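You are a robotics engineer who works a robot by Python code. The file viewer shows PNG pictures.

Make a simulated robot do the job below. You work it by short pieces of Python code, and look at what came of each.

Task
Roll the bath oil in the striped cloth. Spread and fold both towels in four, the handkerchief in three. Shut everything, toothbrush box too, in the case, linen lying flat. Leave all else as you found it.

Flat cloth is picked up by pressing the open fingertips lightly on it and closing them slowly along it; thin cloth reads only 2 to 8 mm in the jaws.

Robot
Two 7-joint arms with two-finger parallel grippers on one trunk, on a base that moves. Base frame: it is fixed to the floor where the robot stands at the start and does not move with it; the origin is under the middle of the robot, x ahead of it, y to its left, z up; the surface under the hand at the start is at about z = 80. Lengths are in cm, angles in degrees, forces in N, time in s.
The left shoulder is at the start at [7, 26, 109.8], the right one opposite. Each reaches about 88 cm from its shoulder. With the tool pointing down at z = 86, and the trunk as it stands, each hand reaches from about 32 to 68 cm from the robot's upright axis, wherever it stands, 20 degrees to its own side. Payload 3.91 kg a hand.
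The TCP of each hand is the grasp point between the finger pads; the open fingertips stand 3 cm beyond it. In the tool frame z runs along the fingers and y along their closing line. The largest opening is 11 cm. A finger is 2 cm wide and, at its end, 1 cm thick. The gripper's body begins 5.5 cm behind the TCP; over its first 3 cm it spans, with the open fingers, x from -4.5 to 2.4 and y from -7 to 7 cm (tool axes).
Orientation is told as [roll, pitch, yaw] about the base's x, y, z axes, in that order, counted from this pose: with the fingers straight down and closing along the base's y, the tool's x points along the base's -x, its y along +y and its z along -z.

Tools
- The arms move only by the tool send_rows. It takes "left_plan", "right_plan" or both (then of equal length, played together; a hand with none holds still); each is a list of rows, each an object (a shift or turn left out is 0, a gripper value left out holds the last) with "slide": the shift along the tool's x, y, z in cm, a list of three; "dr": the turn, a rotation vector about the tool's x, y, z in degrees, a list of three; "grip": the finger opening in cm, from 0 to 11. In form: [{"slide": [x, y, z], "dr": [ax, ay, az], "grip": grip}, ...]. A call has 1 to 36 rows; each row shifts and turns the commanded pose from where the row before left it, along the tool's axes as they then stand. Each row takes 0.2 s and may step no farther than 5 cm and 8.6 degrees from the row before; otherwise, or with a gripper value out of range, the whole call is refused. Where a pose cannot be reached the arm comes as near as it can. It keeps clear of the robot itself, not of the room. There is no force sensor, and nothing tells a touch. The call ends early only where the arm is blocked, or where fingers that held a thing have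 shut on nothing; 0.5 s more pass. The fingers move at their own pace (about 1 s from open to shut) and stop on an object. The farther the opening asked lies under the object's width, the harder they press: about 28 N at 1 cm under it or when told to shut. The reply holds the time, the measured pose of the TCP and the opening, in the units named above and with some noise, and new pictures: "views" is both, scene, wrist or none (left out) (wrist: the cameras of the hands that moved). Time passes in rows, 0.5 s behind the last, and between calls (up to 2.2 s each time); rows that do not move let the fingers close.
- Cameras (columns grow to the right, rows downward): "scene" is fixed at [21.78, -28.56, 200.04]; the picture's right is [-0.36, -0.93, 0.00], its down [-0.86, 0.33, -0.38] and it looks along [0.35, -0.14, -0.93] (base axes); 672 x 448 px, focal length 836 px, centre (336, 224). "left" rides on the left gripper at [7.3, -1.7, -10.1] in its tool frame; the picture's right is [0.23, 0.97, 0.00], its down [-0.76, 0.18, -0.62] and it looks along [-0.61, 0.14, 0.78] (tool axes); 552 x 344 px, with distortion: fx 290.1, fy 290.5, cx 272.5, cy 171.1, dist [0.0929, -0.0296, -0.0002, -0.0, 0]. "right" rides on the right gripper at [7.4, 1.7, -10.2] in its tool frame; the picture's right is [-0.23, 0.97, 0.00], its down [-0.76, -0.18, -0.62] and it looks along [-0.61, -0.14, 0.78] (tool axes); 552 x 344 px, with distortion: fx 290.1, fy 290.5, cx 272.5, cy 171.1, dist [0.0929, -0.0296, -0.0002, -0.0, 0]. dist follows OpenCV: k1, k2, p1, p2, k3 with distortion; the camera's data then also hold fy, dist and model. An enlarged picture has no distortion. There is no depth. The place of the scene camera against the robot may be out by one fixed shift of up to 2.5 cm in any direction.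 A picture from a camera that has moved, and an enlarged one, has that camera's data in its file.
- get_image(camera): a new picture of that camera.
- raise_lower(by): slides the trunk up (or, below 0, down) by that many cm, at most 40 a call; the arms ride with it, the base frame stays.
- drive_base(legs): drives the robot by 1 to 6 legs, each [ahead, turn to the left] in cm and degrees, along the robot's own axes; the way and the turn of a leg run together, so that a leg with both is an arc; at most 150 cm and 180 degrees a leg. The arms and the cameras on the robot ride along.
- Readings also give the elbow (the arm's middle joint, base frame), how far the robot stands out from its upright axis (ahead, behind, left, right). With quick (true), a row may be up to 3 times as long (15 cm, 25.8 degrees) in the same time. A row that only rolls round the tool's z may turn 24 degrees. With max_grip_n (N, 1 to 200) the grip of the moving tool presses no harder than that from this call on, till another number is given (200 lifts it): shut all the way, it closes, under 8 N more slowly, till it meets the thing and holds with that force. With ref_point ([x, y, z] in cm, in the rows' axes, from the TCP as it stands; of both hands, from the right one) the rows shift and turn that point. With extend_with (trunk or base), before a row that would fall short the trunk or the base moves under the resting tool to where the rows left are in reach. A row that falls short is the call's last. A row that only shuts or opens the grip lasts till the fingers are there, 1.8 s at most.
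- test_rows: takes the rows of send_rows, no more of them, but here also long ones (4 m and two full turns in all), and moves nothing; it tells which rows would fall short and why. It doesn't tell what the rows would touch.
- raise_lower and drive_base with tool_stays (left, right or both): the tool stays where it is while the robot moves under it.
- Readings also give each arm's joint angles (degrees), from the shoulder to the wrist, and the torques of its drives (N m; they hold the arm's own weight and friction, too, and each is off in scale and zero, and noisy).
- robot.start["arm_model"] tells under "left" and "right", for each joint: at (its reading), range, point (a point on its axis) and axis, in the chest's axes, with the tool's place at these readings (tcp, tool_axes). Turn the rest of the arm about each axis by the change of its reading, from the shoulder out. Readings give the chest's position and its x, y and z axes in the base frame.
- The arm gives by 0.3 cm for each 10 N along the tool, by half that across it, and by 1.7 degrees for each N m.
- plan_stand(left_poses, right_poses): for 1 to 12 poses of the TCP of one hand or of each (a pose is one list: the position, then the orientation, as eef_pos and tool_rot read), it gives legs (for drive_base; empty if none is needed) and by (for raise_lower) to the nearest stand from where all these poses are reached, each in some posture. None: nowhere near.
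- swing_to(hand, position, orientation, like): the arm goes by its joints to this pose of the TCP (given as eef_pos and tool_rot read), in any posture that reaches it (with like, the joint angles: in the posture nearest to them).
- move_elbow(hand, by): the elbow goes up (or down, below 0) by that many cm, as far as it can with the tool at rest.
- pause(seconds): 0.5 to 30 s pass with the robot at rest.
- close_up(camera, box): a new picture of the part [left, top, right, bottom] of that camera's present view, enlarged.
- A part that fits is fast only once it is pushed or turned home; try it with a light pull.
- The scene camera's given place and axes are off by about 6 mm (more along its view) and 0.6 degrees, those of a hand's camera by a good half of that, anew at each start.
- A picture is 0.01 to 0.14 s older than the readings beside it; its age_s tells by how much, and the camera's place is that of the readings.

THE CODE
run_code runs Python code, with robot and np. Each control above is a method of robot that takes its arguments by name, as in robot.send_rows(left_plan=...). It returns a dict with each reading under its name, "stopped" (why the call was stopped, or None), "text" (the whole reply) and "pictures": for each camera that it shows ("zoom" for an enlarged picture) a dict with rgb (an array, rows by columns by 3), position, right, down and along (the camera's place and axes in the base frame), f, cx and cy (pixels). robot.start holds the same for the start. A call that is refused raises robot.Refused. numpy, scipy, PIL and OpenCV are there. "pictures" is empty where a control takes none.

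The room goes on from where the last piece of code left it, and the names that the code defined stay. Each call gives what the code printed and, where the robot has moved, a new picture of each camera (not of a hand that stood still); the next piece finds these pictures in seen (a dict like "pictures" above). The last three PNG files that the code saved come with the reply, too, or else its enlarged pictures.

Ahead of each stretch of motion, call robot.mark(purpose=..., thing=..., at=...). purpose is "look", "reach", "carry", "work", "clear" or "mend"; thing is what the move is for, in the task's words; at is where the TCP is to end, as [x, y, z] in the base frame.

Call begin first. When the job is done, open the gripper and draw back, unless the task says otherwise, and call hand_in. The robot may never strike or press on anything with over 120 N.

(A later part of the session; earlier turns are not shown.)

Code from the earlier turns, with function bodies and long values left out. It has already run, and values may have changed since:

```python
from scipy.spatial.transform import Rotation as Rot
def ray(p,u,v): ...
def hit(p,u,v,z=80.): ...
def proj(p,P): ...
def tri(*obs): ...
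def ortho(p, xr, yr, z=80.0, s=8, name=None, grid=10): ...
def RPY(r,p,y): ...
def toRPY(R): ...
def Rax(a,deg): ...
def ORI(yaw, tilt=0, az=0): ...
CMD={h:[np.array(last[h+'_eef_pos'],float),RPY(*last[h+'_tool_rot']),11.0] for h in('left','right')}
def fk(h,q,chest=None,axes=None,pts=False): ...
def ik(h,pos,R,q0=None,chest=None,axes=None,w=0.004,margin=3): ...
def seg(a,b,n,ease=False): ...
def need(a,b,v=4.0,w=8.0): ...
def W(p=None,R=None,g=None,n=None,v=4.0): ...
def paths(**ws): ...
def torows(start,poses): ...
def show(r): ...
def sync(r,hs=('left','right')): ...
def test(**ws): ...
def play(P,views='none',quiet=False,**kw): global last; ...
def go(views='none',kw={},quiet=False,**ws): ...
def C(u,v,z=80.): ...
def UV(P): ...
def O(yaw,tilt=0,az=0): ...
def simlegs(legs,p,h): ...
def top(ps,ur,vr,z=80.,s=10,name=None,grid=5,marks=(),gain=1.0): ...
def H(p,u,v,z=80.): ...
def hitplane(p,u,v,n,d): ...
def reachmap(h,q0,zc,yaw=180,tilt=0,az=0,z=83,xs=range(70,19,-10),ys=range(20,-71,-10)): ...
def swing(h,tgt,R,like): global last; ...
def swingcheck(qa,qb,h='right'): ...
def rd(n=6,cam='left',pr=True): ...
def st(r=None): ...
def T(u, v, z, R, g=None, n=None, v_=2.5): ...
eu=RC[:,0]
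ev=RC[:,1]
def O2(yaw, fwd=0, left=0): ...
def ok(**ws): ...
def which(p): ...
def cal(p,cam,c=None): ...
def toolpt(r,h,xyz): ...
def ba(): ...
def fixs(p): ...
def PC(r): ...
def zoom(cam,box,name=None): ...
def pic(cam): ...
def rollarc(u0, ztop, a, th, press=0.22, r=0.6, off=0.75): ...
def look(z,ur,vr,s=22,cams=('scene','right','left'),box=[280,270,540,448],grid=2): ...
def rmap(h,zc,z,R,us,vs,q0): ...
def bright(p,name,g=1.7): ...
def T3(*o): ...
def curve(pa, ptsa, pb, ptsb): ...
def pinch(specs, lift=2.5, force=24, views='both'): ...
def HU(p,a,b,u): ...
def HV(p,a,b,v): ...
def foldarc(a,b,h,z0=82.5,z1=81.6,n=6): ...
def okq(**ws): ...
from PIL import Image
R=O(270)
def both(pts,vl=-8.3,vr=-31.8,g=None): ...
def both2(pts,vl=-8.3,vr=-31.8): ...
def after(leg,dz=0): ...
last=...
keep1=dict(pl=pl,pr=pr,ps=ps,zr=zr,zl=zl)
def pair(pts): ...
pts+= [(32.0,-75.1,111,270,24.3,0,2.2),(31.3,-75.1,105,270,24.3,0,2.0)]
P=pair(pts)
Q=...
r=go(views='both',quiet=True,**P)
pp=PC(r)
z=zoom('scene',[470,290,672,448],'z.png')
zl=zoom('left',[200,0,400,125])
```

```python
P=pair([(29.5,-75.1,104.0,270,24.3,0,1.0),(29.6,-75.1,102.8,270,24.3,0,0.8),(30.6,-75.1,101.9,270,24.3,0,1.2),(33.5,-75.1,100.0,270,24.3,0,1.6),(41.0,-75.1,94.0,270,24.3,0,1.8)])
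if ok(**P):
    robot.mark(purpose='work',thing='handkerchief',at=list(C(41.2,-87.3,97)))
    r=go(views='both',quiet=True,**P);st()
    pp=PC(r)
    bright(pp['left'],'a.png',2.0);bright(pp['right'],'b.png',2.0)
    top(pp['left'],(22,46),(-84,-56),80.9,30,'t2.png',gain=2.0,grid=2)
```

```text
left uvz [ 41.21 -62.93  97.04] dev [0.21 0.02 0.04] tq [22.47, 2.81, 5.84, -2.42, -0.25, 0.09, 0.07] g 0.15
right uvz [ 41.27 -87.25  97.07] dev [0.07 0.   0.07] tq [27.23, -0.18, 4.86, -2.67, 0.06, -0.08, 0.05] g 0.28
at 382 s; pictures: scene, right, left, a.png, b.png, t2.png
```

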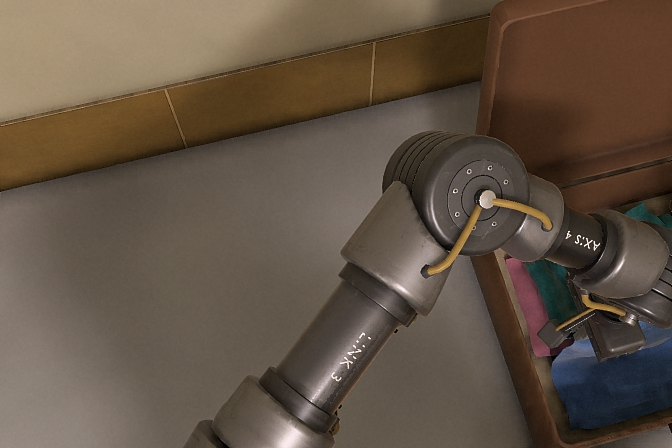

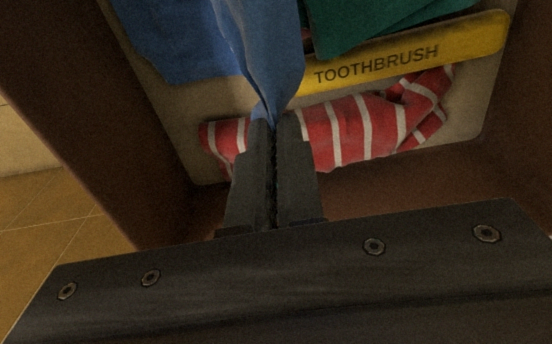

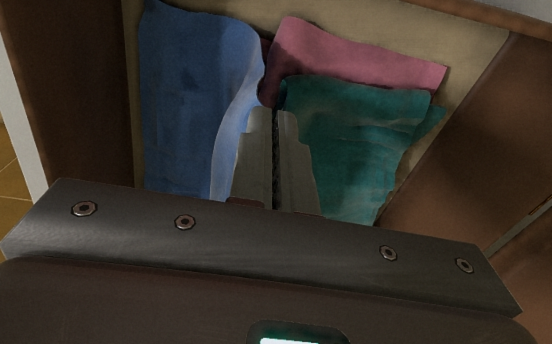

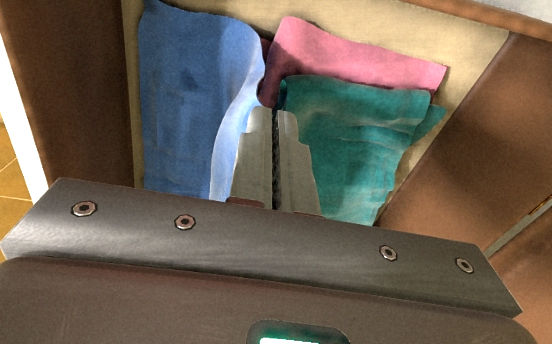

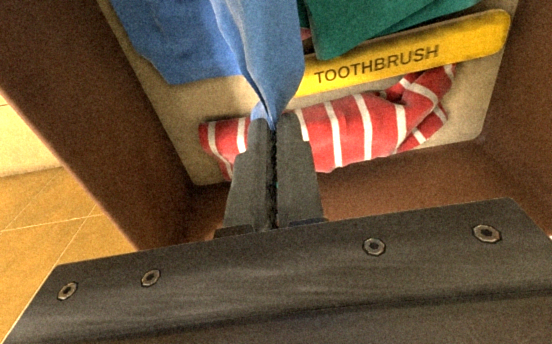

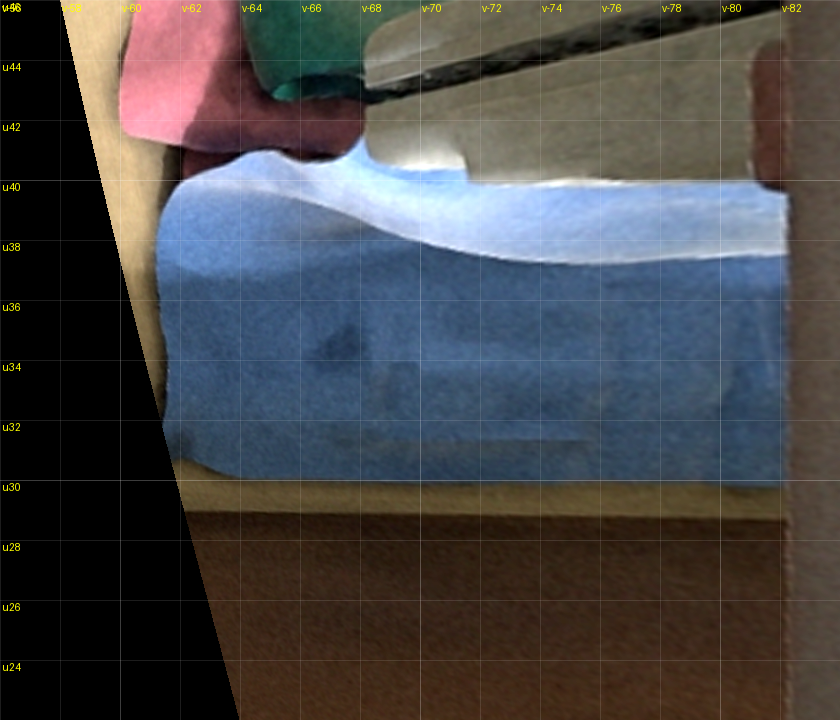

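```python
P=pair([(39.4,-75.1,93.8,270,24.3,2,1.5),(36.9,-75.1,93.3,270,24.3,7,1.5),(30.4,-75.1,86.6,270,24.3,20,1.6)])
if ok(**P):
    robot.mark(purpose='work',thing='handkerchief',at=list(C(31.6,-87.3,89.4)))
    r=go(views='both',quiet=True,**P);st()
    pp=PC(r)
    bright(pp['left'],'a.png',2.2);bright(pp['right'],'b.png',2.2)
    top(pp['left'],(22,46),(-84,-56),81.0,30,'t2.png',gain=2.2,grid=2)
```

```text
left uvz [ 31.61 -62.94  89.37] dev [ 0.18  0.01 -0.05] tq [21.71, 0.64, 6.79, -0.85, 0.49, 0.3, 0.01] g 0.15
right uvz [ 31.78 -87.27  89.49] dev [ 0.16 -0.02  0.07] tq [26.41, -0.31, 3.13, -2.63, -0.54, -0.04, 0.06] g 0.28
at 385 s; pictures: scene, right, left, a.png, b.png, t2.png
```

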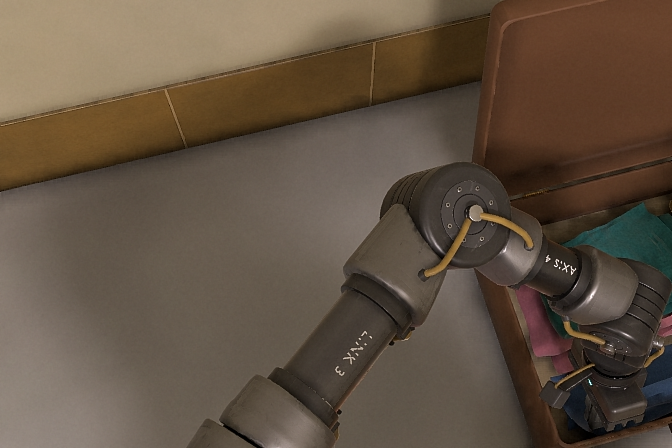

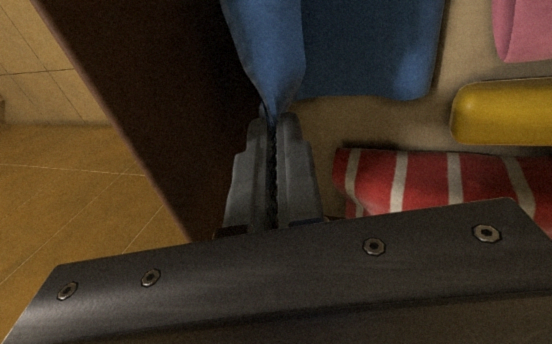

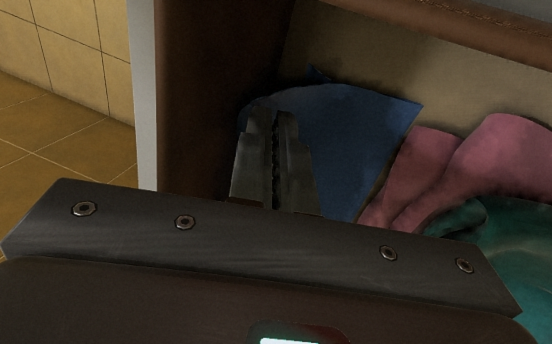

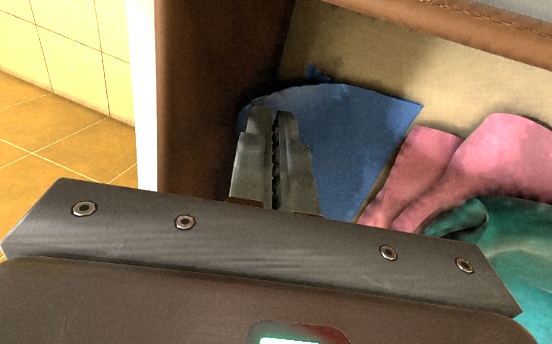

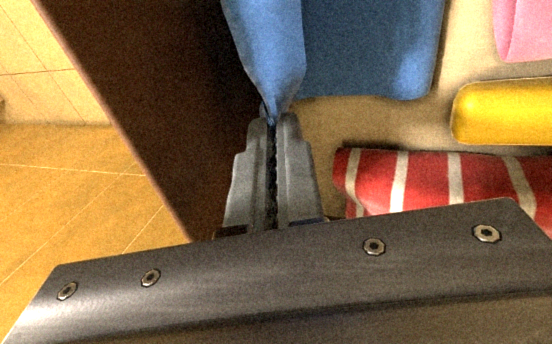

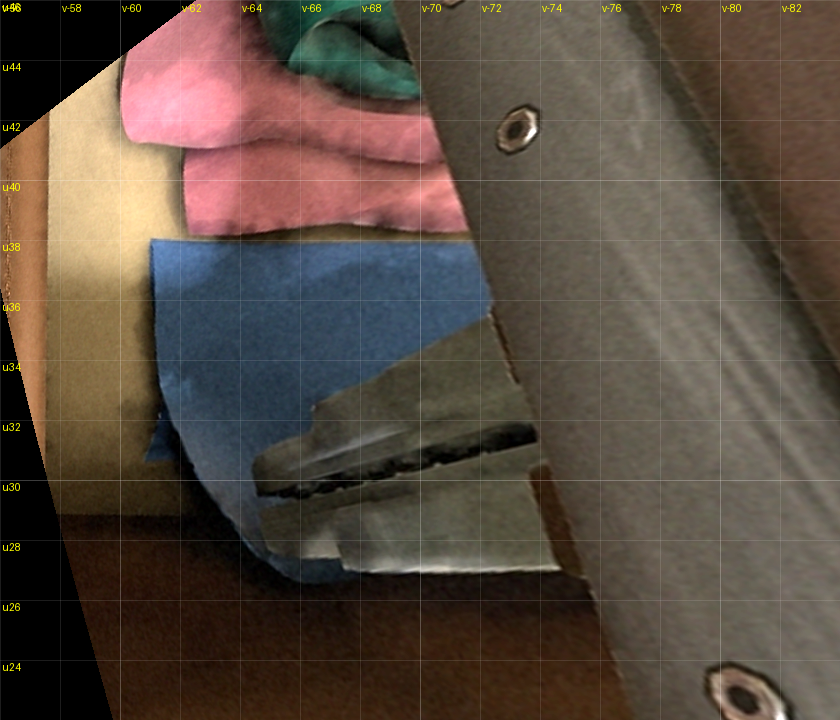

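```python
print(H(pp['right'],432,97,81.0),H(pp['right'],445,3,81.0))
P=pair([(32.8,-75.1,85.6,270,24.3,12,1.2),(34.2,-75.1,84.2,270,24.3,4,1.2),(34.8,-75.1,83.2,270,24.3,0,1.0)])
if ok(**P):
    robot.mark(purpose='work',thing='handkerchief',at=list(C(35.2,-87.3,84.3)))
    r=go(views='both',quiet=True,**P);st()
    pp=PC(r)
    a=zoom('left',[150,10,400,170]);bright(a,'a.png',2.4)
    b=zoom('right',[130,0,420,180]);bright(b,'b.png',2.4)
    top([pp['left']],(24,44),(-78,-56),81.2,36,'t2.png',gain=2.4,grid=2)
```

```text
[ 37.97 -88.77  81.  ] [ 37.98 -84.06  81.  ]
left uvz [ 35.02 -62.97  86.26] dev [ 0.22 -0.02  0.06] tq [20.75, 1.01, 5.81, -1.03, -0.04, 0.18, -0.06] g 0.15
right uvz [ 35.15 -87.27  86.27] dev [ 0.15 -0.02  0.07] tq [26.02, -0.08, 5.41, -1.05, 0.06, -0.08, 0.02] g 0.28
at 386 s; pictures: scene, right, left, a.png, b.png, t2.png
```

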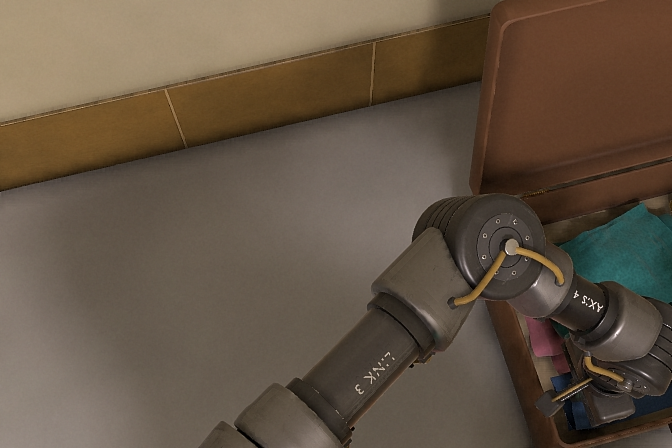

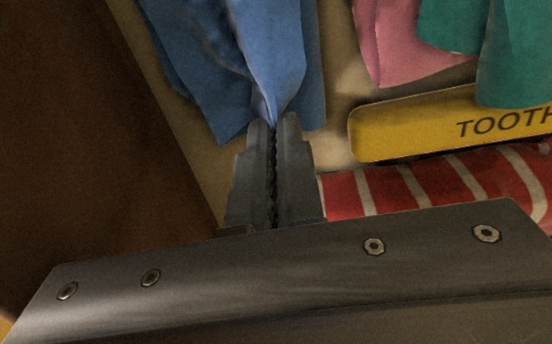

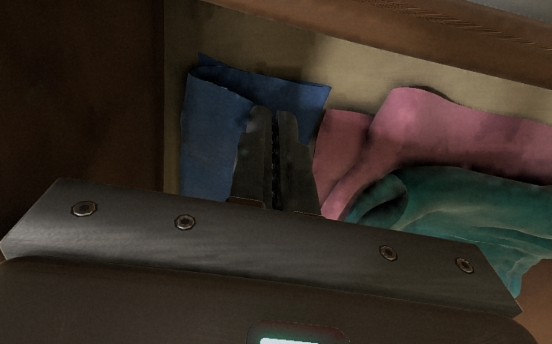

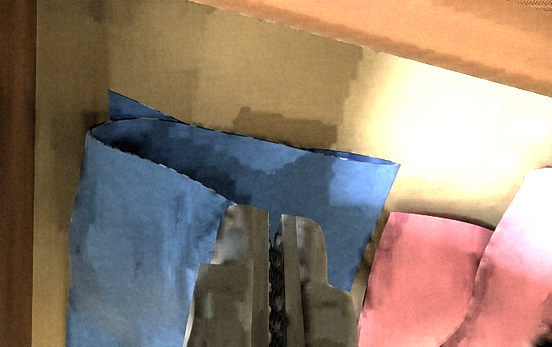

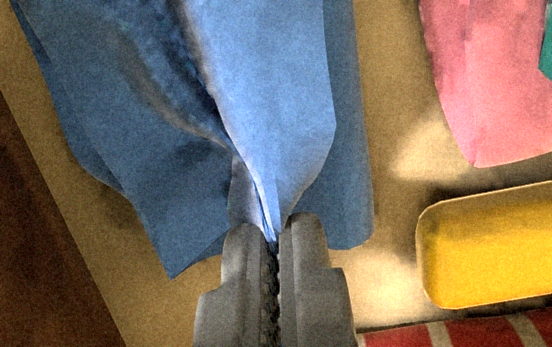

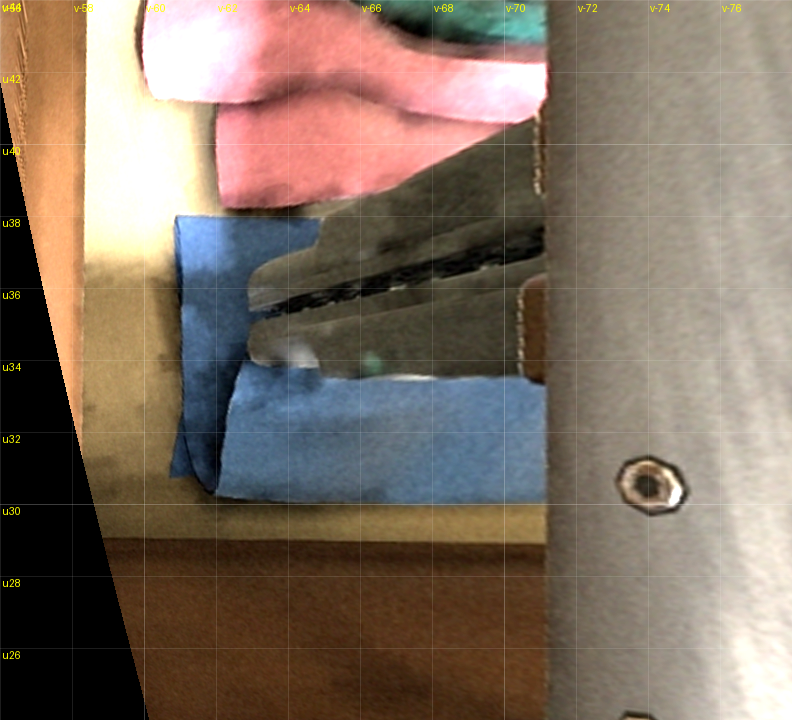

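```python
def both3(pts):
    return dict(left=[T(u,vl,z,R,g,n=n) for u,vl,vr,z,g,n in pts],right=[T(u+0.1,vr,z,R,g,n=n) for u,vl,vr,z,g,n in pts])
P=both3([(35.1,-62.7,-87.4,82.3,None,1),(35.1,-62.5,-87.5,81.7,None,2),(35.5,-62.5,-87.5,81.7,1.5,2),(35.9,-62.5,-87.4,81.8,2.7,2),(35.9,-62.5,-87.4,82.2,2.9,1),(35.6,-62.8,-87.0,86.5,3.0,3)])
if ok(**P):
    robot.mark(purpose='work',thing='handkerchief',at=list(C(35.7,-87,89.5)))
    r=go(views='both',quiet=True,**P);st()
    pp=PC(r)
    a=zoom('left',[150,10,400,170]);bright(a,'a.png',2.4)
    b=zoom('right',[130,0,420,180]);bright(b,'b.png',2.4)
    top([pp['left'],pp['right']],(24,44),(-94,-56),81.2,30,'t2.png',gain=2.4,grid=2)
```

```text
left uvz [ 35.81 -62.75  89.52] dev [0.21 0.05 0.02] tq [20.9, 0.86, 6.35, -1.5, -0.07, 0.14, -0.04] g 3.01
right uvz [ 35.85 -87.01  89.59] dev [ 0.15 -0.01  0.09] tq [24.73, -1.25, 5.38, -1.59, 0.04, 0.15, -0.01] g 2.94
at 389 s; pictures: scene, right, left, a.png, b.png, t2.png
```

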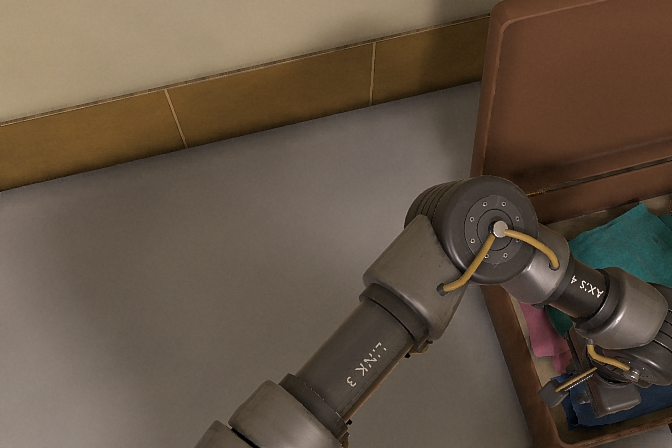

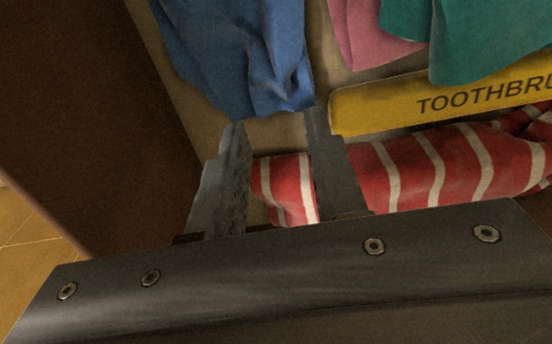

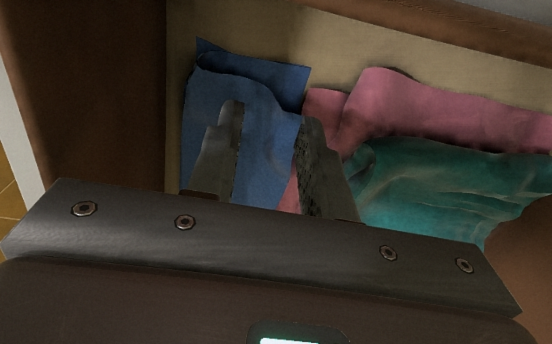

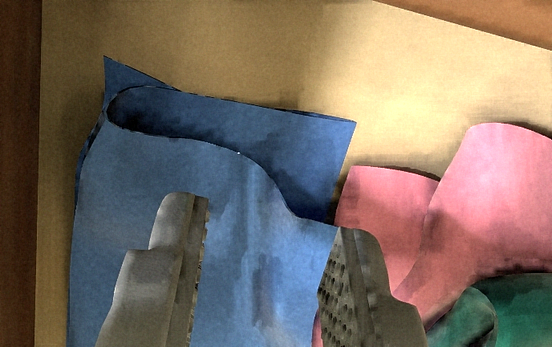

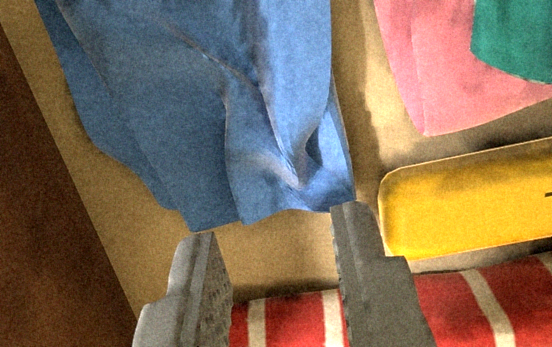

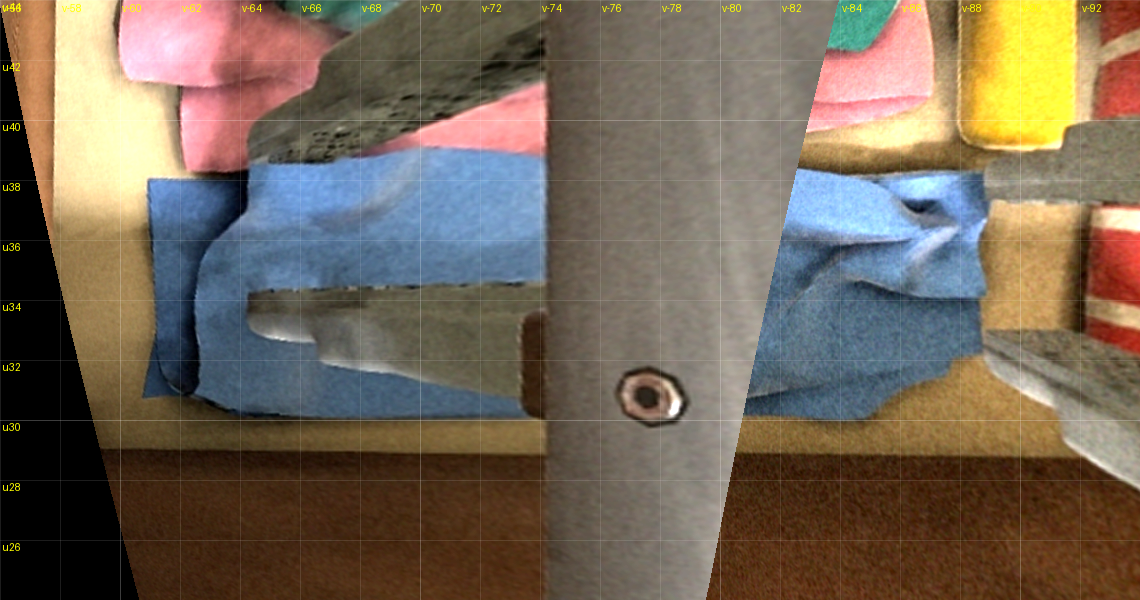

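```python
zs=zoom('scene',[440,0,672,230]);bright(zs,'z.png',1.6)
print(zs['rgb'].shape)
im=Image.fromarray(np.clip(keep1['zl']['rgb']*1.9,0,255).astype(np.uint8));im=im.resize((im.width*2,im.height*2),Image.BICUBIC);im.save('a.png');print(im.size)
```

```text
(448, 672, 3)
(1104, 694)
at 389 s; pictures: z.png, a.png
```

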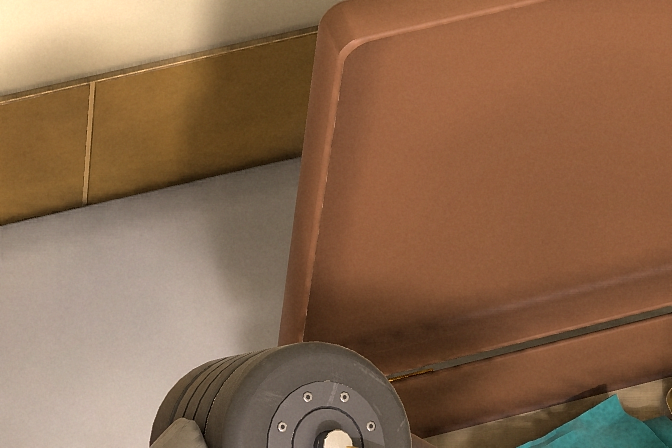

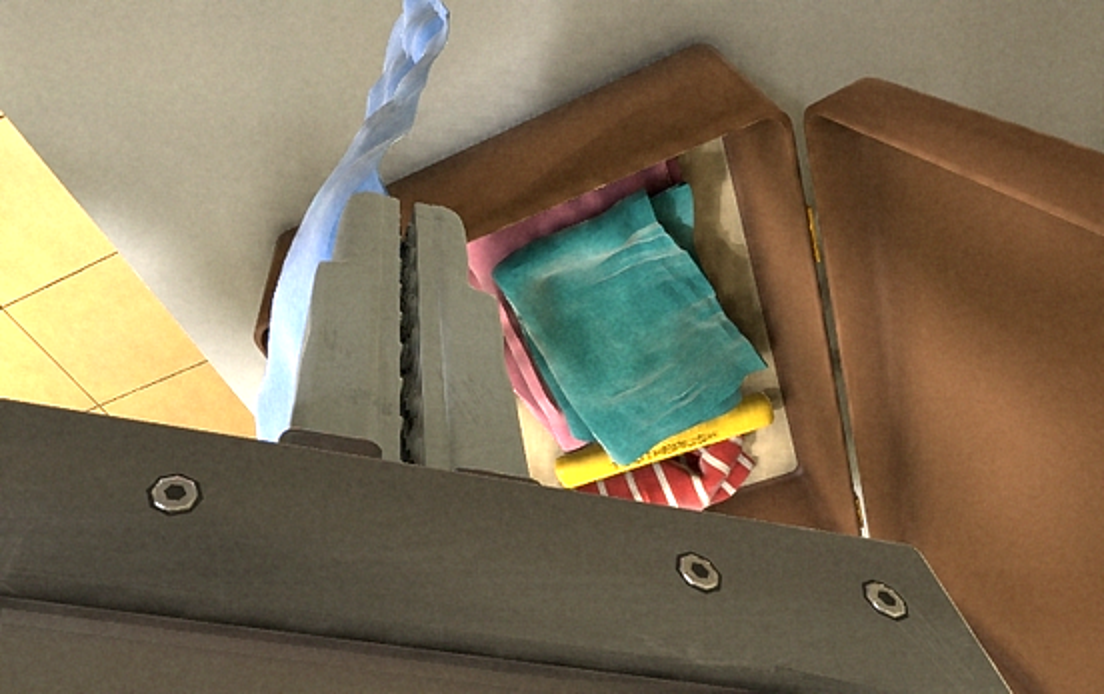

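```python
def rayv(p,x,y):
    p=fixs(p);o=np.array(p['position'],float);h=hit(p,x,y,60.);d=h-o;return o,d/np.linalg.norm(d)
def plane(p,a,b):
    o,d1=rayv(p,*a);_,d2=rayv(p,*b);n=np.cross(d1,d2);return o,n/np.linalg.norm(n)
def onplane(p,xy,pl_):
    o,d=rayv(p,*xy);t=(pl_[0]-o)@pl_[1]/(d@pl_[1]);return UV(o+t*d).round(2)
zl=keep1['zl']
pA=plane(zl,(835/2,118/2),(1104/2,234/2))
print('rim inner edge',[onplane(zs,xy,pA) for xy in((342,65),(323,200),(304,335))])
pB=plane(zl,(880/2,80/2),(1104/2,150/2))
print('back edge',[onplane(zs,xy,pB) for xy in((318,25),(300,175),(281,335))])
def onv(p,xy,v):
    o,d=rayv(p,*xy);o=UV(o);d=UV(d);t=(v-o[1])/d[1];return (o+t*d).round(2)
for nm,xy in dict(case_bottom_back=(712,44),case_rim_back=(790,117),lid_rim_hinge=(808,112),lid_back_hinge=(872,78),case_rim_mid=(560,205),case_bot_mid=(520,125),rim2=(1104,230),back2=(1104,150)).items():
    print(nm,onv(zl,(xy[0]/2,xy[1]/2),-56.6))
print('hinge',T3((zl,814/2,235/2),(zs,408,375)))
```

```text
rim inner edge [array([ 68.27, -55.69, 125.41]), array([ 66.26, -55.94, 114.28]), array([ 63.75, -56.26, 100.42])]
back edge [array([ 72.1 , -55.93, 123.79]), array([ 69.43, -55.95, 112.05]), array([ 65.86, -55.99,  96.25])]
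case_bottom_back [ 61.5  -56.6   80.21]
case_rim_back [ 61.47 -56.6   92.89]
lid_rim_hinge [ 62.27 -56.6   93.15]
lid_back_hinge [ 65.65 -56.6   92.54]
case_rim_mid [ 49.04 -56.6   91.76]
case_bot_mid [ 48.31 -56.6   78.81]
rim2 [ 65.85 -56.6  108.52]
back2 [ 68.41 -56.6  104.46]
hinge (array([ 61.86, -64.87,  92.47]), [0.16, 0.16])
at 389 s; pictures: none, as the robot has not moved
```

```python
HU0,HZ0=61.9,92.5
ez=np.array([0,0,1.])
def lidpose(ang,rad=26,vt=-58.0,off=2.0,cam_in=True):
    # ang: opening angle (0 shut). returns fingertip-middle point (uvz) and R
    a=np.radians(ang)
    er=-np.cos(a)*eu+np.sin(a)*ez      # along the lid from the hinge
    en=np.sin(a)*eu+np.cos(a)*ez       # outward normal of the lid
    p=C(HU0,vt,HZ0)+rad*er+off*en
    zt=-ev;xt=-er if cam_in else er;yt=np.cross(zt,xt)
    return UV(p),np.stack([xt,yt,zt],1)
for cam_in in (True,False):
    print('cam_in',cam_in)
    q=np.array(last['left_joint angles'])
    if not cam_in:q[6]-=180
    for ang in (101,80,60,40,20,3):
        p,RR=lidpose(ang,cam_in=cam_in)
        q,e,a=ik('left',C(*p)-3*RR[:,2],RR,q)
        _,_,Pj=fk('left',q,pts=True)
        print(ang,p.round(1),q.round(0),round(e,1),round(a,1),'elb',UV(Pj[3]).round(0))
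print(last['left_joint angles'])
```

```text
cam_in True
101 [ 68.8 -58.  117.6] [ 82.  56. -95. 101.   9.   6.  95.] 0.0 0.0 elb [ 63.  -6. 122.]
80 [ 59.4 -58.  118.5] [ 83.  57. -96. 119.  11. -11.  70.] 0.0 0.0 elb [ 63.  -5. 122.]
60 [ 50.6 -58.  116. ] [ 76.  52. -97. 131.  18. -26.  39.] 0.0 0.0 elb [ 63.  -8. 119.]
40 [ 43.3 -58.  110.7] [ 59.  44. -96. 137.  30. -34.  -3.] 0.0 0.0 elb [ 61. -11. 110.]
20 [ 38.2 -58.  103.3] [ 44.  37. -97. 133.  40. -28. -42.] 0.0 0.0 elb [ 56. -12. 102.]
3 [ 36.  -58.   95.9] [  37.   34. -101.  123.   44.  -18.  -62.] 0.0 0.0 elb [ 53. -12.  99.]
cam_in False
101 [ 68.8 -58.  117.6] [ 82.  56. -95. 101.   9.   6. -85.] 0.0 0.0 elb [ 63.  -6. 122.]
80 [ 59.4 -58.  118.5] [  83.   57.  -96.  119.   11.  -11. -110.] 0.0 0.0 elb [ 63.  -5. 122.]
60 [ 50.6 -58.  116. ] [  76.   52.  -97.  131.   18.  -26. -141.] 0.0 0.0 elb [ 63.  -8. 119.]
40 [ 43.3 -58.  110.7] [  16.   -4.    9.  139.  -81.  -32. -169.] 0.5 1.1 elb [ 35. -24.  90.]
20 [ 38.2 -58.  103.3] [  21.    5.  -10.  141.  -81.  -43. -169.] 4.7 14.0 elb [ 40. -22.  91.]
3 [ 36.  -58.   95.9] [  28.   10.  -34.  141.  -81.  -64. -169.] 7.8 23.3 elb [ 44. -23.  94.]
[93.4, -11.5, -116.5, 85.0, -63.3, 5.8, 136.5]
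at 389 s; pictures: none, as the robot has not moved
```

```python
from scipy.spatial.transform import Slerp
p0,R0=lidpose(101,rad=27,vt=-51.5)
sl=Slerp([0,1],Rot.from_matrix(np.stack([R,R0])))
Rs=lambda s:sl([s]).as_matrix()[0]
L=[T(35.8,-62.6,94,R,3.5,v_=3.5),T(39,-58.5,102,Rs(0.15),4.5,v_=4),T(48,-52.5,111,Rs(0.5),6,v_=4),T(60,-50.5,117,Rs(0.85),7.5,v_=4),T(*p0,R0,7.5,v_=3)]
Rr=[T(35.6,-86.5,94,R,3.0,v_=3.5),T(32,-83,102,R,v_=4),T(25,-77,107,O(265),v_=4),T(20,-73,108,O(260),v_=4),W()]
print(p0,len(paths(left=L,right=Rr)['left']))
if ok(left=L,right=Rr):
    robot.mark(purpose='reach',thing='case lid',at=list(C(*p0)-3*R0[:,2]))
    r=go(left=L,right=Rr,views='both');st()
    pp=PC(r)
    bright(pp['left'],'a.png',1.6);bright(pp['right'],'b.png',2.0)
    z=zoom('scene',[440,200,672,448]);bright(z,'z.png',1.7)
```

```text
[ 69.01509724 -51.5        118.62231596] 30
rows 30 right hand would fall short: row 13, 14, 15, 16, 17, 18, 19, 20, 21, 22 (row 13: joint 3, 5 at its end (1 is at the shoulder); short by 0.2 cm and 6.0 degrees; no clear posture reaches the last pose from here; it does with the base 10.0 cm ahead and 0.0 to the left and the trunk moved by -30.0; it does with the tool turned by [-6.0, -16.0, -25.0] degrees about the base axes; with extend_with the robot looks for a place from which the rows are in reach)
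at 389 s; pictures: scene
```

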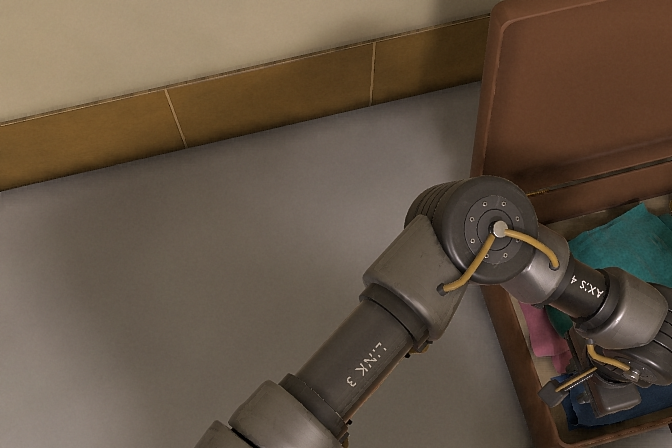

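```python
for Rr in ([T(35.6,-86.5,94,R,3.0,v_=3.5),T(32,-85,101,R,v_=4),T(24,-83,104,O(260),v_=4),T(18,-82,104,O(250),v_=4),W()],
           [T(35.6,-86.5,94,R,3.0,v_=3.5),T(32,-87,101,R,v_=4),T(24,-88,103,O(260),v_=4),T(18,-88,103,O(250),v_=4),W()]):
    if ok(left=L,right=Rr):
        robot.mark(purpose='reach',thing='case lid',at=list(C(*p0)-3*R0[:,2]))
        r=go(left=L,right=Rr,views='both');st()
        pp=PC(r)
        bright(pp['left'],'a.png',1.6);bright(pp['right'],'b.png',2.0)
        z=zoom('scene',[440,200,672,448]);bright(z,'z.png',1.7)
        break
```

```text
rows 30 right hand would fall short: row 13, 14, 15, 16, 17, 18, 19, 20, 21, 22, 23, 24, 25, 26 (row 13: joint 3, 5 at its end (1 is at the shoulder); short by 0.2 cm and 7.0 degrees; no clear posture reaches the last pose from here; it does with the base 10.0 cm ahead and 0.0 to the left and the trunk moved by 15.0; it does with the tool turned by [-8.0, -12.0, -3.0] degrees about the base axes; with extend_with the robot looks for a place from which the rows are in reach)
rows 30 right hand would fall short: row 12, 13, 14, 15, 16, 17, 18, 19, 20, 21, 22, 23, 24, 25, 26 (row 12: joint 3, 5 at its end (1 is at the shoulder); short by 0.2 cm and 6.0 degrees; no clear posture reaches the last pose from here; it does with the base 10.0 cm ahead and 0.0 to the left; it does with the tool turned by [-7.0, -11.0, 8.0] degrees about the base axes; with extend_with the robot looks for a place from which the rows are in reach)
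at 389 s; pictures: scene
```

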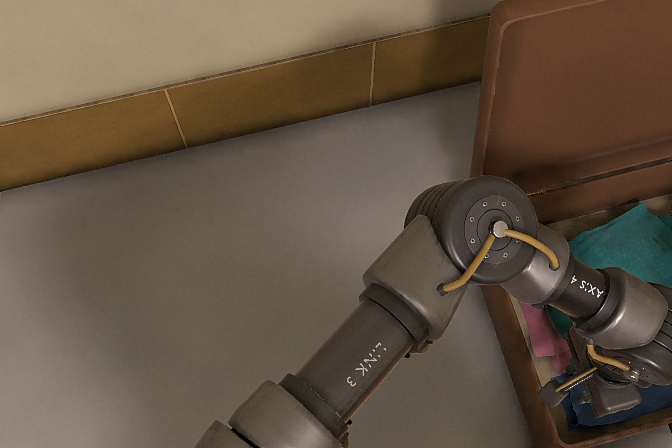

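```python
print(last['right_joint angles'])
for f,lf in ((22,0),(25,-10),(30,-15)):
    Rr=[T(35.6,-86.5,94,R,3.0,v_=3.5),T(33,-84,102,O2(268,f*0.3,lf*0.3),v_=4),T(27,-81,106,O2(262,f*0.75,lf*0.75),v_=4),T(22,-79,107,O2(258,f,lf),v_=4),W()]
    if ok(left=L,right=Rr):
        print(f,lf)
        robot.mark(purpose='reach',thing='case lid',at=list(C(*p0)-3*R0[:,2]))
        r=go(left=L,right=Rr,views='both');st()
        pp=PC(r)
        bright(pp['left'],'a.png',1.6);bright(pp['right'],'b.png',2.0)
        z=zoom('scene',[440,200,672,448]);bright(z,'z.png',1.7)
        break
```

```text
[99.1, 16.6, -135.7, 74.8, -49.6, 18.6, -158.1]
rows 30 right hand would fall short: row 9, 10, 11, 12, 13, 14, 15, 16, 17, 18 (row 9: joint 3, 5 at its end (1 is at the shoulder); short by 0.5 cm and 8.0 degrees; no clear posture reaches the last pose from here; it does with the base 10.0 cm ahead and 0.0 to the left; it does with the tool turned by [-9.0, -27.0, -9.0] degrees about the base axes; with extend_with the robot looks for a place from which the rows are in reach)
rows 30 right hand would fall short: row 9, 10, 11, 12, 13, 14, 15, 16, 17, 18 (row 9: joint 3, 5 at its end (1 is at the shoulder); short by 0.4 cm and 8.0 degrees; no clear posture reaches the last pose from here; it does with the base 20.0 cm ahead and 0.0 to the left; it does with the tool turned by [-7.0, 0.0, 13.0] degrees about the base axes; with extend_with the robot looks for a place from which the rows are in reach)
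rows 30 right hand would fall short: row 9, 10, 11, 12, 13, 14, 15, 16, 17, 18 (row 9: joint 3, 5 at its end (1 is at the shoulder); short by 0.4 cm and 7.0 degrees; no clear posture reaches the last pose from here; it does with the base 10.0 cm ahead and 0.0 to the left; it does with the tool turned by [6.0, -22.0, -19.0] degrees about the base axes; with extend_with the robot looks for a place from which the rows are in reach)
at 389 s; pictures: scene
```

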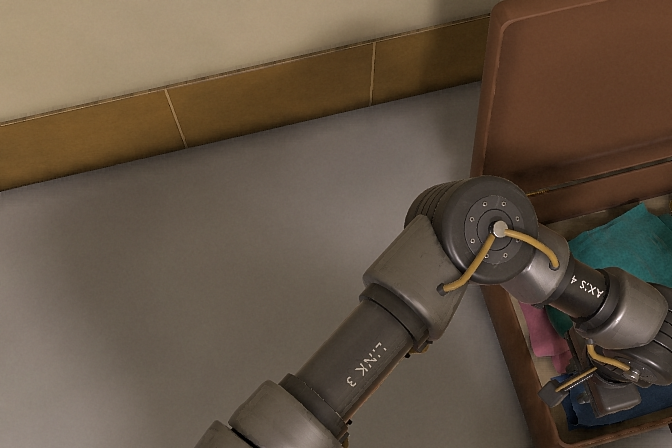

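```python
def chk(h,wl):
    Pp=paths(**{h:wl})[h];q=np.array(last[h+'_joint angles'])
    for i,e in enumerate(Pp):
        q,er,a=ik(h,e[0],e[1],q)
        if i%3==2 or i==len(Pp)-1: print(i,UV(e[0]).round(0),q.round(0),round(er,1),round(a,1))
    print(okq(**{h:wl})[:230])
chk('right',[T(35.6,-86.5,94,R,3.0,v_=3.5),T(32,-85,101,R,v_=4),T(24,-83,104,O(260),v_=4),T(18,-82,104,O(250),v_=4)])
for wl in ([T(35.6,-86.5,99,R,3.0,v_=3.5)],
           [T(35.6,-86.5,97,R,3.0,v_=3.5),T(19,-92,98,O(250),v_=4)],
           [T(35.6,-86.5,97,R,3.0,v_=3.5),T(19,-84,98,O(225),v_=4)],
           [T(35.6,-86.5,97,R,3.0,v_=3.5),T(19,-84,98,O2(250,-15,0),v_=4)],
           [T(35.6,-86.5,97,R,3.0,v_=3.5),T(19,-84,98,O2(250,0,15),v_=4)],
           [T(35.6,-86.5,97,R,3.0,v_=3.5),T(19,-84,98,O2(250,0,-15),v_=4)]):
    print(okq(right=wl)[:160])
```

```text
2 [ 36. -86.  97.] [ 108.   18. -134.   81.  -54.   22. -156.] 0.0 0.0
5 [ 32. -85. 104.] [ 117.   24. -132.   94.  -59.   23. -153.] 0.0 0.0
8 [ 31. -85. 104.] [ 116.   11. -136.   85.  -72.   30. -143.] 0.0 0.0
11 [ 30. -85. 104.] [ 113.    0. -144.   77.  -81.   39. -135.] 1.2 3.4
14 [ 29. -84. 104.] [ 113.   -1. -144.   87.  -81.   42. -113.] 5.7 14.8
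17 [ 28. -84. 104.] [ 112.   -1. -144.   93.  -81.   50.  -93.] 10.7 23.3
20 [ 27. -84. 104.] [ 109.    1. -144.   96.  -81.   63.  -71.] 15.4 27.8
23 [ 21. -83. 104.] [ 105.   11. -144.   98.  -81.   73.  -59.] 14.5 22.5
right hand would fall short: row 13, 14, 15, 16, 17, 18, 19, 20, 21, 22, 23, 24 (row 13: joint 3, 5 at its end (1 is at the shoulder); short by 0.2 cm and 7.0 degrees; no clear posture reaches the last pose from here; it does with
every row is in reach
right hand would fall short: row 10, 11, 12, 13, 14, 15, 16, 17, 18, 19, 20, 21 (row 10: joint 3, 5 at its end (1 is at the shoulder); short by 0.8 cm and 7.0 d
right hand would fall short: row 10, 11, 12, 13, 14, 15, 16, 17, 18, 19, 20, 21, 22, 23 (row 10: joint 3, 5 at its end (1 is at the shoulder); short by 0.6 cm a
right hand would fall short: row 10, 11, 12, 13, 14, 15, 16, 17, 18, 19, 20, 21, 22 (row 10: joint 3, 5 at its end (1 is at the shoulder); short by 0.5 cm and 7
right hand would fall short: row 10, 11, 12, 13, 14, 15, 16, 17, 18, 19, 20 (row 10: joint 3, 5 at its end (1 is at the shoulder); short by 0.8 cm and 7.0 degre
right hand would fall short: row 11, 12, 13, 14, 15, 16, 17, 18, 19, 20, 21 (row 11: joint 3, 5 at its end (1 is at the shoulder); short by 0.7 cm and 8.0 degre
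at 389 s; pictures: scene
```

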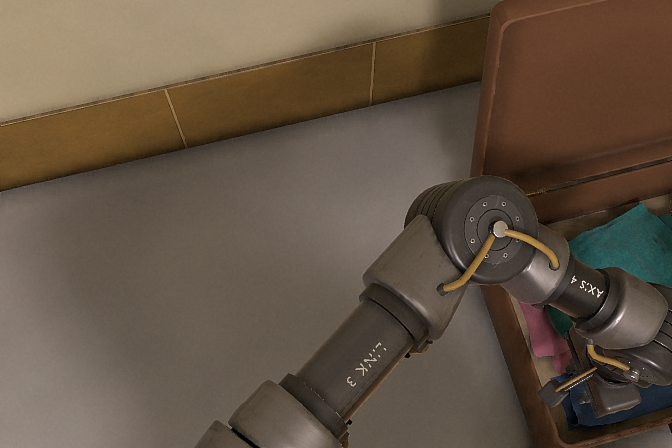

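```python
RL0=R0.copy()
R0=np.diag([-1.,1.,-1.])
assert np.allclose(O(270),R,atol=1e-6)
for h in('left','right'): print(h,np.degrees(Rot.from_matrix(RPY(*last[h+'_tool_rot']).T@CMD[h][1]).magnitude()))
Rr=[T(35.6,-86.5,94,R,3.0,v_=3.5),T(32.5,-83,102,O2(268,4,0),v_=4),T(26,-78,107,O2(264,10,0),v_=4),T(21,-75,108,O2(260,15,0),v_=4),W()]
print(len(paths(left=L,right=Rr)['left']))
if ok(left=L,right=Rr):
    robot.mark(purpose='reach',thing='case lid',at=list(C(*p0)-3*RL0[:,2]))
    r=go(left=L,right=Rr,views='both');st()
    pp=PC(r)
    bright(pp['left'],'a.png',1.6);bright(pp['right'],'b.png',2.0)
    z=zoom('scene',[440,200,672,448]);bright(z,'z.png',1.7)
```

```text
left 0.14142134726240707
right 0.1732554347692828
18
left [63.73, -55.52, 118.53] [-90.8, -79.1, -5.3] grip 7.5 dev [ 0.26  0.04 -0.09] 0.2 q [79.5, 65.7, -90.1, 106.0, 7.0, 10.6, 94.1] elb [60.7, -6.2, 122.3]
right [12.33, -76.67, 111.0] [14.8, 2.3, -106.0] grip 2.94 dev [0.19 0.05 0.1 ] 0.4 q [132.4, 43.8, -122.1, 138.6, -58.1, 7.0, -117.3] elb [-14.6, -86.0, 144.0]
t 393.7 base [0.52, -29.57, -45.7] chest [0.77, -29.64, 125.61] stopped None
left uvz [ 69.27 -48.43 118.53] dev [ 0.25  0.07 -0.09] tq [16.97, 2.38, 9.65, 0.49, 2.1, 0.26, -0.02] g 7.5
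right uvz [ 20.41 -74.93 111.  ] dev [0.18 0.07 0.1 ] tq [15.14, -5.21, 6.33, -1.15, 0.4, -0.18, 0.09] g 2.94
at 394 s; pictures: scene, right, left, a.png, b.png, z.png
```

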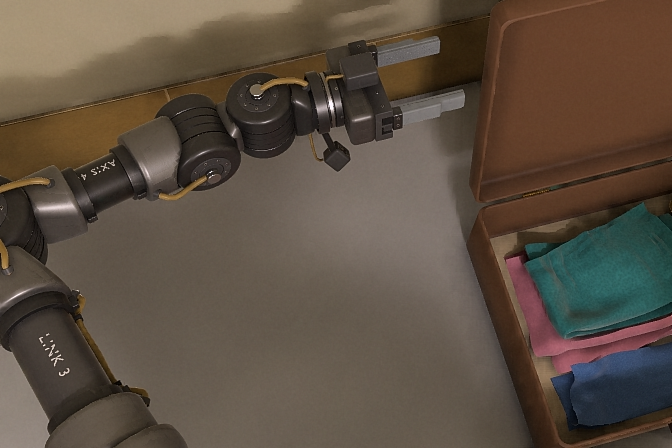

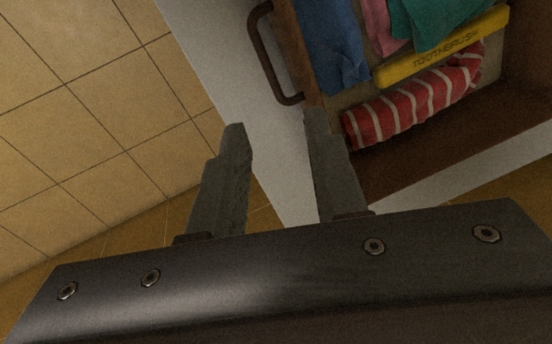

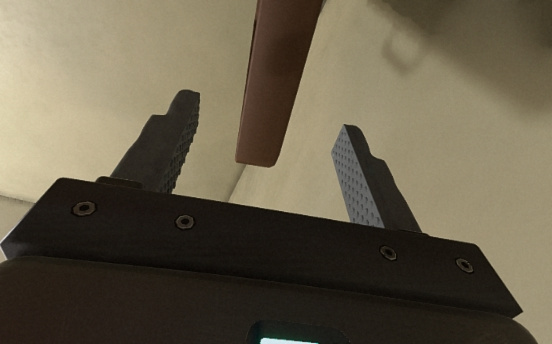

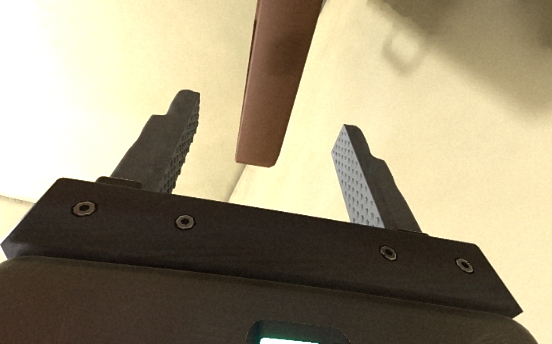

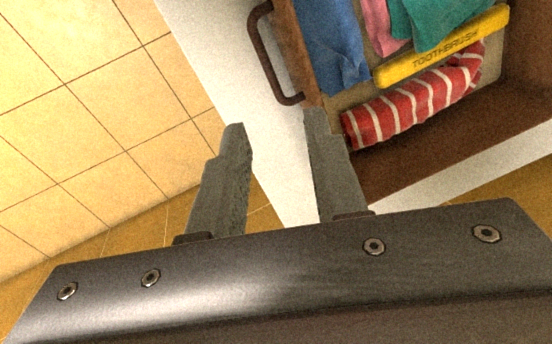

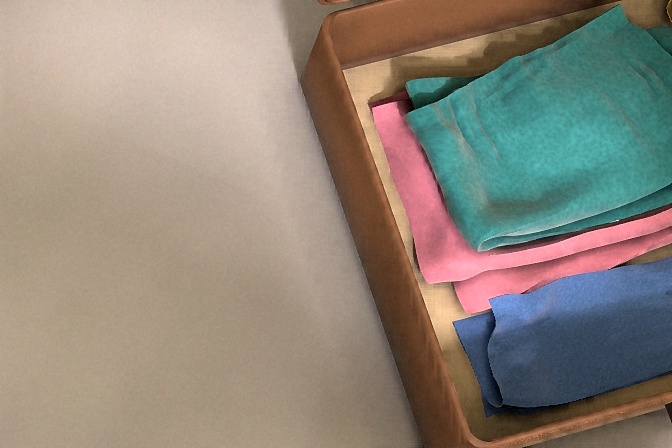

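```python
zr=zoom('right',[285,0,530,160]);bright(zr,'b.png',2.2)
zl2=zoom('left',[150,0,440,190]);bright(zl2,'a.png',1.2)
zs2=zoom('scene',[400,0,560,110]);bright(zs2,'z.png',1.5)
pl2=pic('left')
for nm,xy in dict(rim_top=(236,161),back_top=(275,166),rim_mid=(246,75),back_mid=(297,85),rim_lo=(258,2),back_lo=(321,2)).items():
    X=onv(pl2,xy,-55.9);d=np.array([X[0]-HU0,X[2]-HZ0]);a=np.radians(101)
    print(nm,X,'rad',round(d@[-np.cos(a),np.sin(a)],2),'off',round(d@[np.sin(a),np.cos(a)],2))
```

```text
rim_top [ 69.05 -55.9  124.63] rad 32.9 off 0.89
back_top [ 71.99 -55.9  123.85] rad 32.7 off 3.92
rim_mid [ 67.4 -55.9 118.1] rad 26.18 off 0.51
back_mid [ 70.59 -55.9  117.37] rad 26.07 off 3.78
rim_lo [ 66.64 -55.9  114.24] rad 22.25 off 0.5
back_lo [ 69.69 -55.9  112.89] rad 21.5 off 3.76
at 394 s; pictures: b.png, a.png, z.png
```

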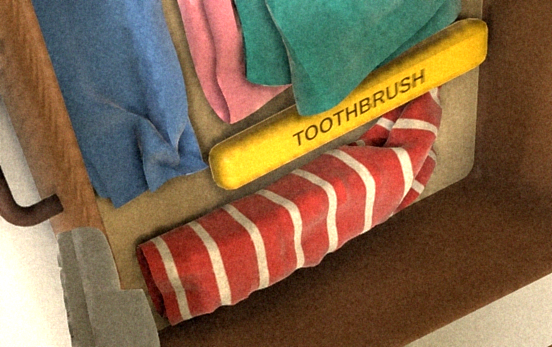

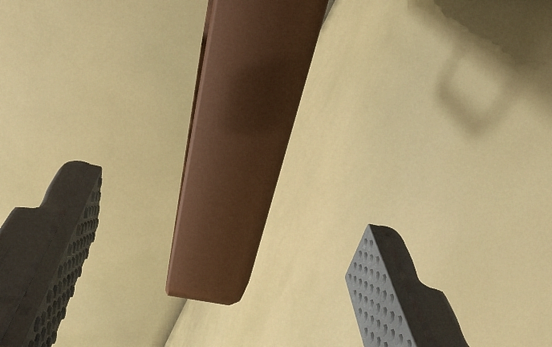

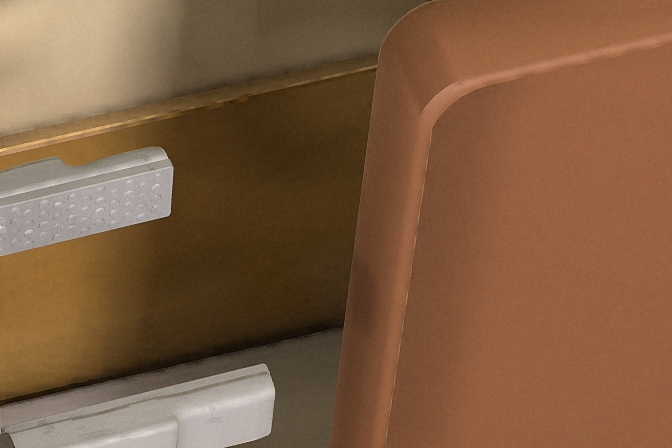

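```python
def LW(ang,g=None,vt=-58.3,n=None,v_=3.5,rad=27):
    p,RR=lidpose(ang,rad=rad,vt=vt);return T(*p,RR,g,n=n,v_=v_)
A=[LW(101,6.0,vt=-56.0,v_=2.5),LW(101,4.6,n=2),LW(101,4.1,n=1)]
B=[LW(99,n=1),LW(96,n=1),LW(92,n=1),LW(88,n=1)]
rest=[LW(a,n=1) for a in (83,77,71,65,59,53,47,41,35,29,23,18,13,9,6,4.2,3.3)]
if ok(left=A+B+rest):
    robot.mark(purpose='reach',thing='case lid',at=list(A[-1]['p']))
    go(left=A,quiet=True);st()
    robot.mark(purpose='work',thing='case lid',at=list(rest[-1]['p']))
    r=go(left=B,views='both');st()
    pp=PC(r)
```

```text
left uvz [ 69.23 -55.29 118.62] dev [ 0.21  0.01 -0.  ] tq [20.28, 2.84, 9.57, 0.99, 1.94, 0.17, 0.04] g 4.15
right uvz [ 20.41 -74.95 110.99] dev [0.19 0.05 0.09] tq [14.76, -5.68, 5.77, -1.27, 0.38, -0.19, 0.07] g 2.94
left [56.96, -61.6, 119.51] [84.5, -88.1, 179.6] grip 4.15 dev [ 0.24  0.08 -0.04] 0.3 q [81.6, 57.1, -90.9, 112.3, 6.1, -4.7, 80.8] elb [61.8, -11.9, 122.2]
right [12.37, -76.68, 110.98] [14.7, 2.3, -106.0] grip 2.94 dev [0.23 0.04 0.08] 0.4 q [132.3, 43.8, -122.2, 138.6, -58.1, 6.9, -117.3] elb [-14.5, -86.0, 144.0]
t 397.5 base [0.51, -29.57, -45.7] chest [0.82, -29.65, 125.64] stopped None
left uvz [ 63.18 -55.2  119.51] dev [ 0.23  0.1  -0.04] tq [19.21, 1.09, 9.26, 0.7, 1.92, 0.35, 0.05] g 4.15
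right uvz [ 20.45 -74.93 110.98] dev [0.22 0.07 0.08] tq [15.36, -5.24, 6.13, -1.29, 0.32, -0.15, 0.11] g 2.94
at 398 s; pictures: scene, left
```

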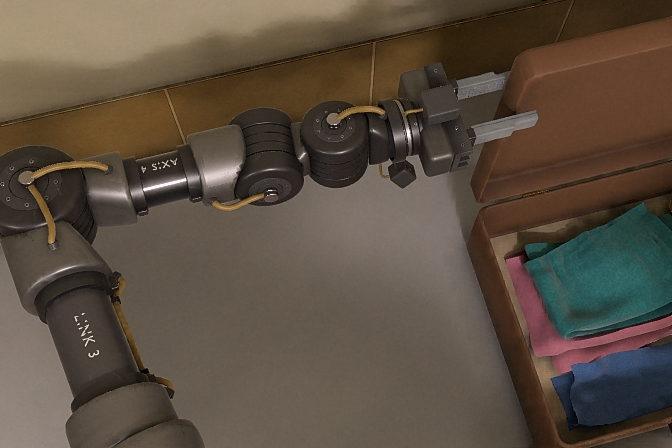

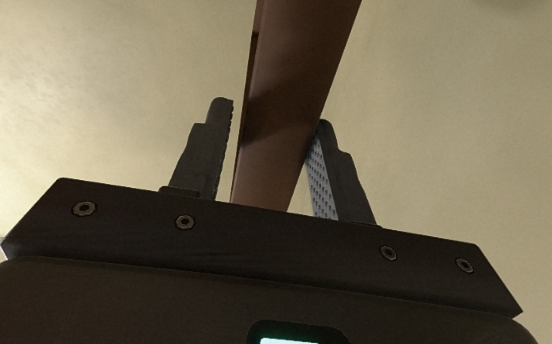

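```python
rest=[LW(a,n=1) for a in (83,77,71,65,59,53,47,41,35,29,23,18,13.5,10,7,5,4.2)]
r=go(left=rest,views='both');st()
pp=PC(r)
bright(pp['left'],'a.png',1.6)
prr=pic('right');bright(prr,'b.png',1.8)
```

```text
left [29.27, -58.69, 96.41] [90.1, -4.4, 174.0] grip 4.19 dev [ 0.23  0.03 -0.06] 0.2 q [33.7, 33.2, -96.8, 124.0, 41.5, -19.0, -62.2] elb [50.0, -16.8, 97.7]
right [12.34, -76.69, 110.99] [14.7, 2.3, -106.0] grip 2.94 dev [0.2  0.03 0.09] 0.4 q [132.4, 43.8, -122.1, 138.6, -58.1, 7.0, -117.3] elb [-14.6, -86.0, 144.0]
t 401.2 base [0.52, -29.57, -45.7] chest [0.79, -29.66, 125.61] stopped None
left uvz [ 35.34 -55.25  96.41] dev [ 0.22  0.05 -0.06] tq [12.02, 1.44, 5.4, 7.09, 0.88, 1.33, 0.08] g 4.19
right uvz [ 20.42 -74.94 110.99] dev [0.2  0.06 0.09] tq [14.83, -4.79, 6.31, -1.44, 0.4, -0.26, 0.06] g 2.94
at 401 s; pictures: scene, left, a.png, b.png
```

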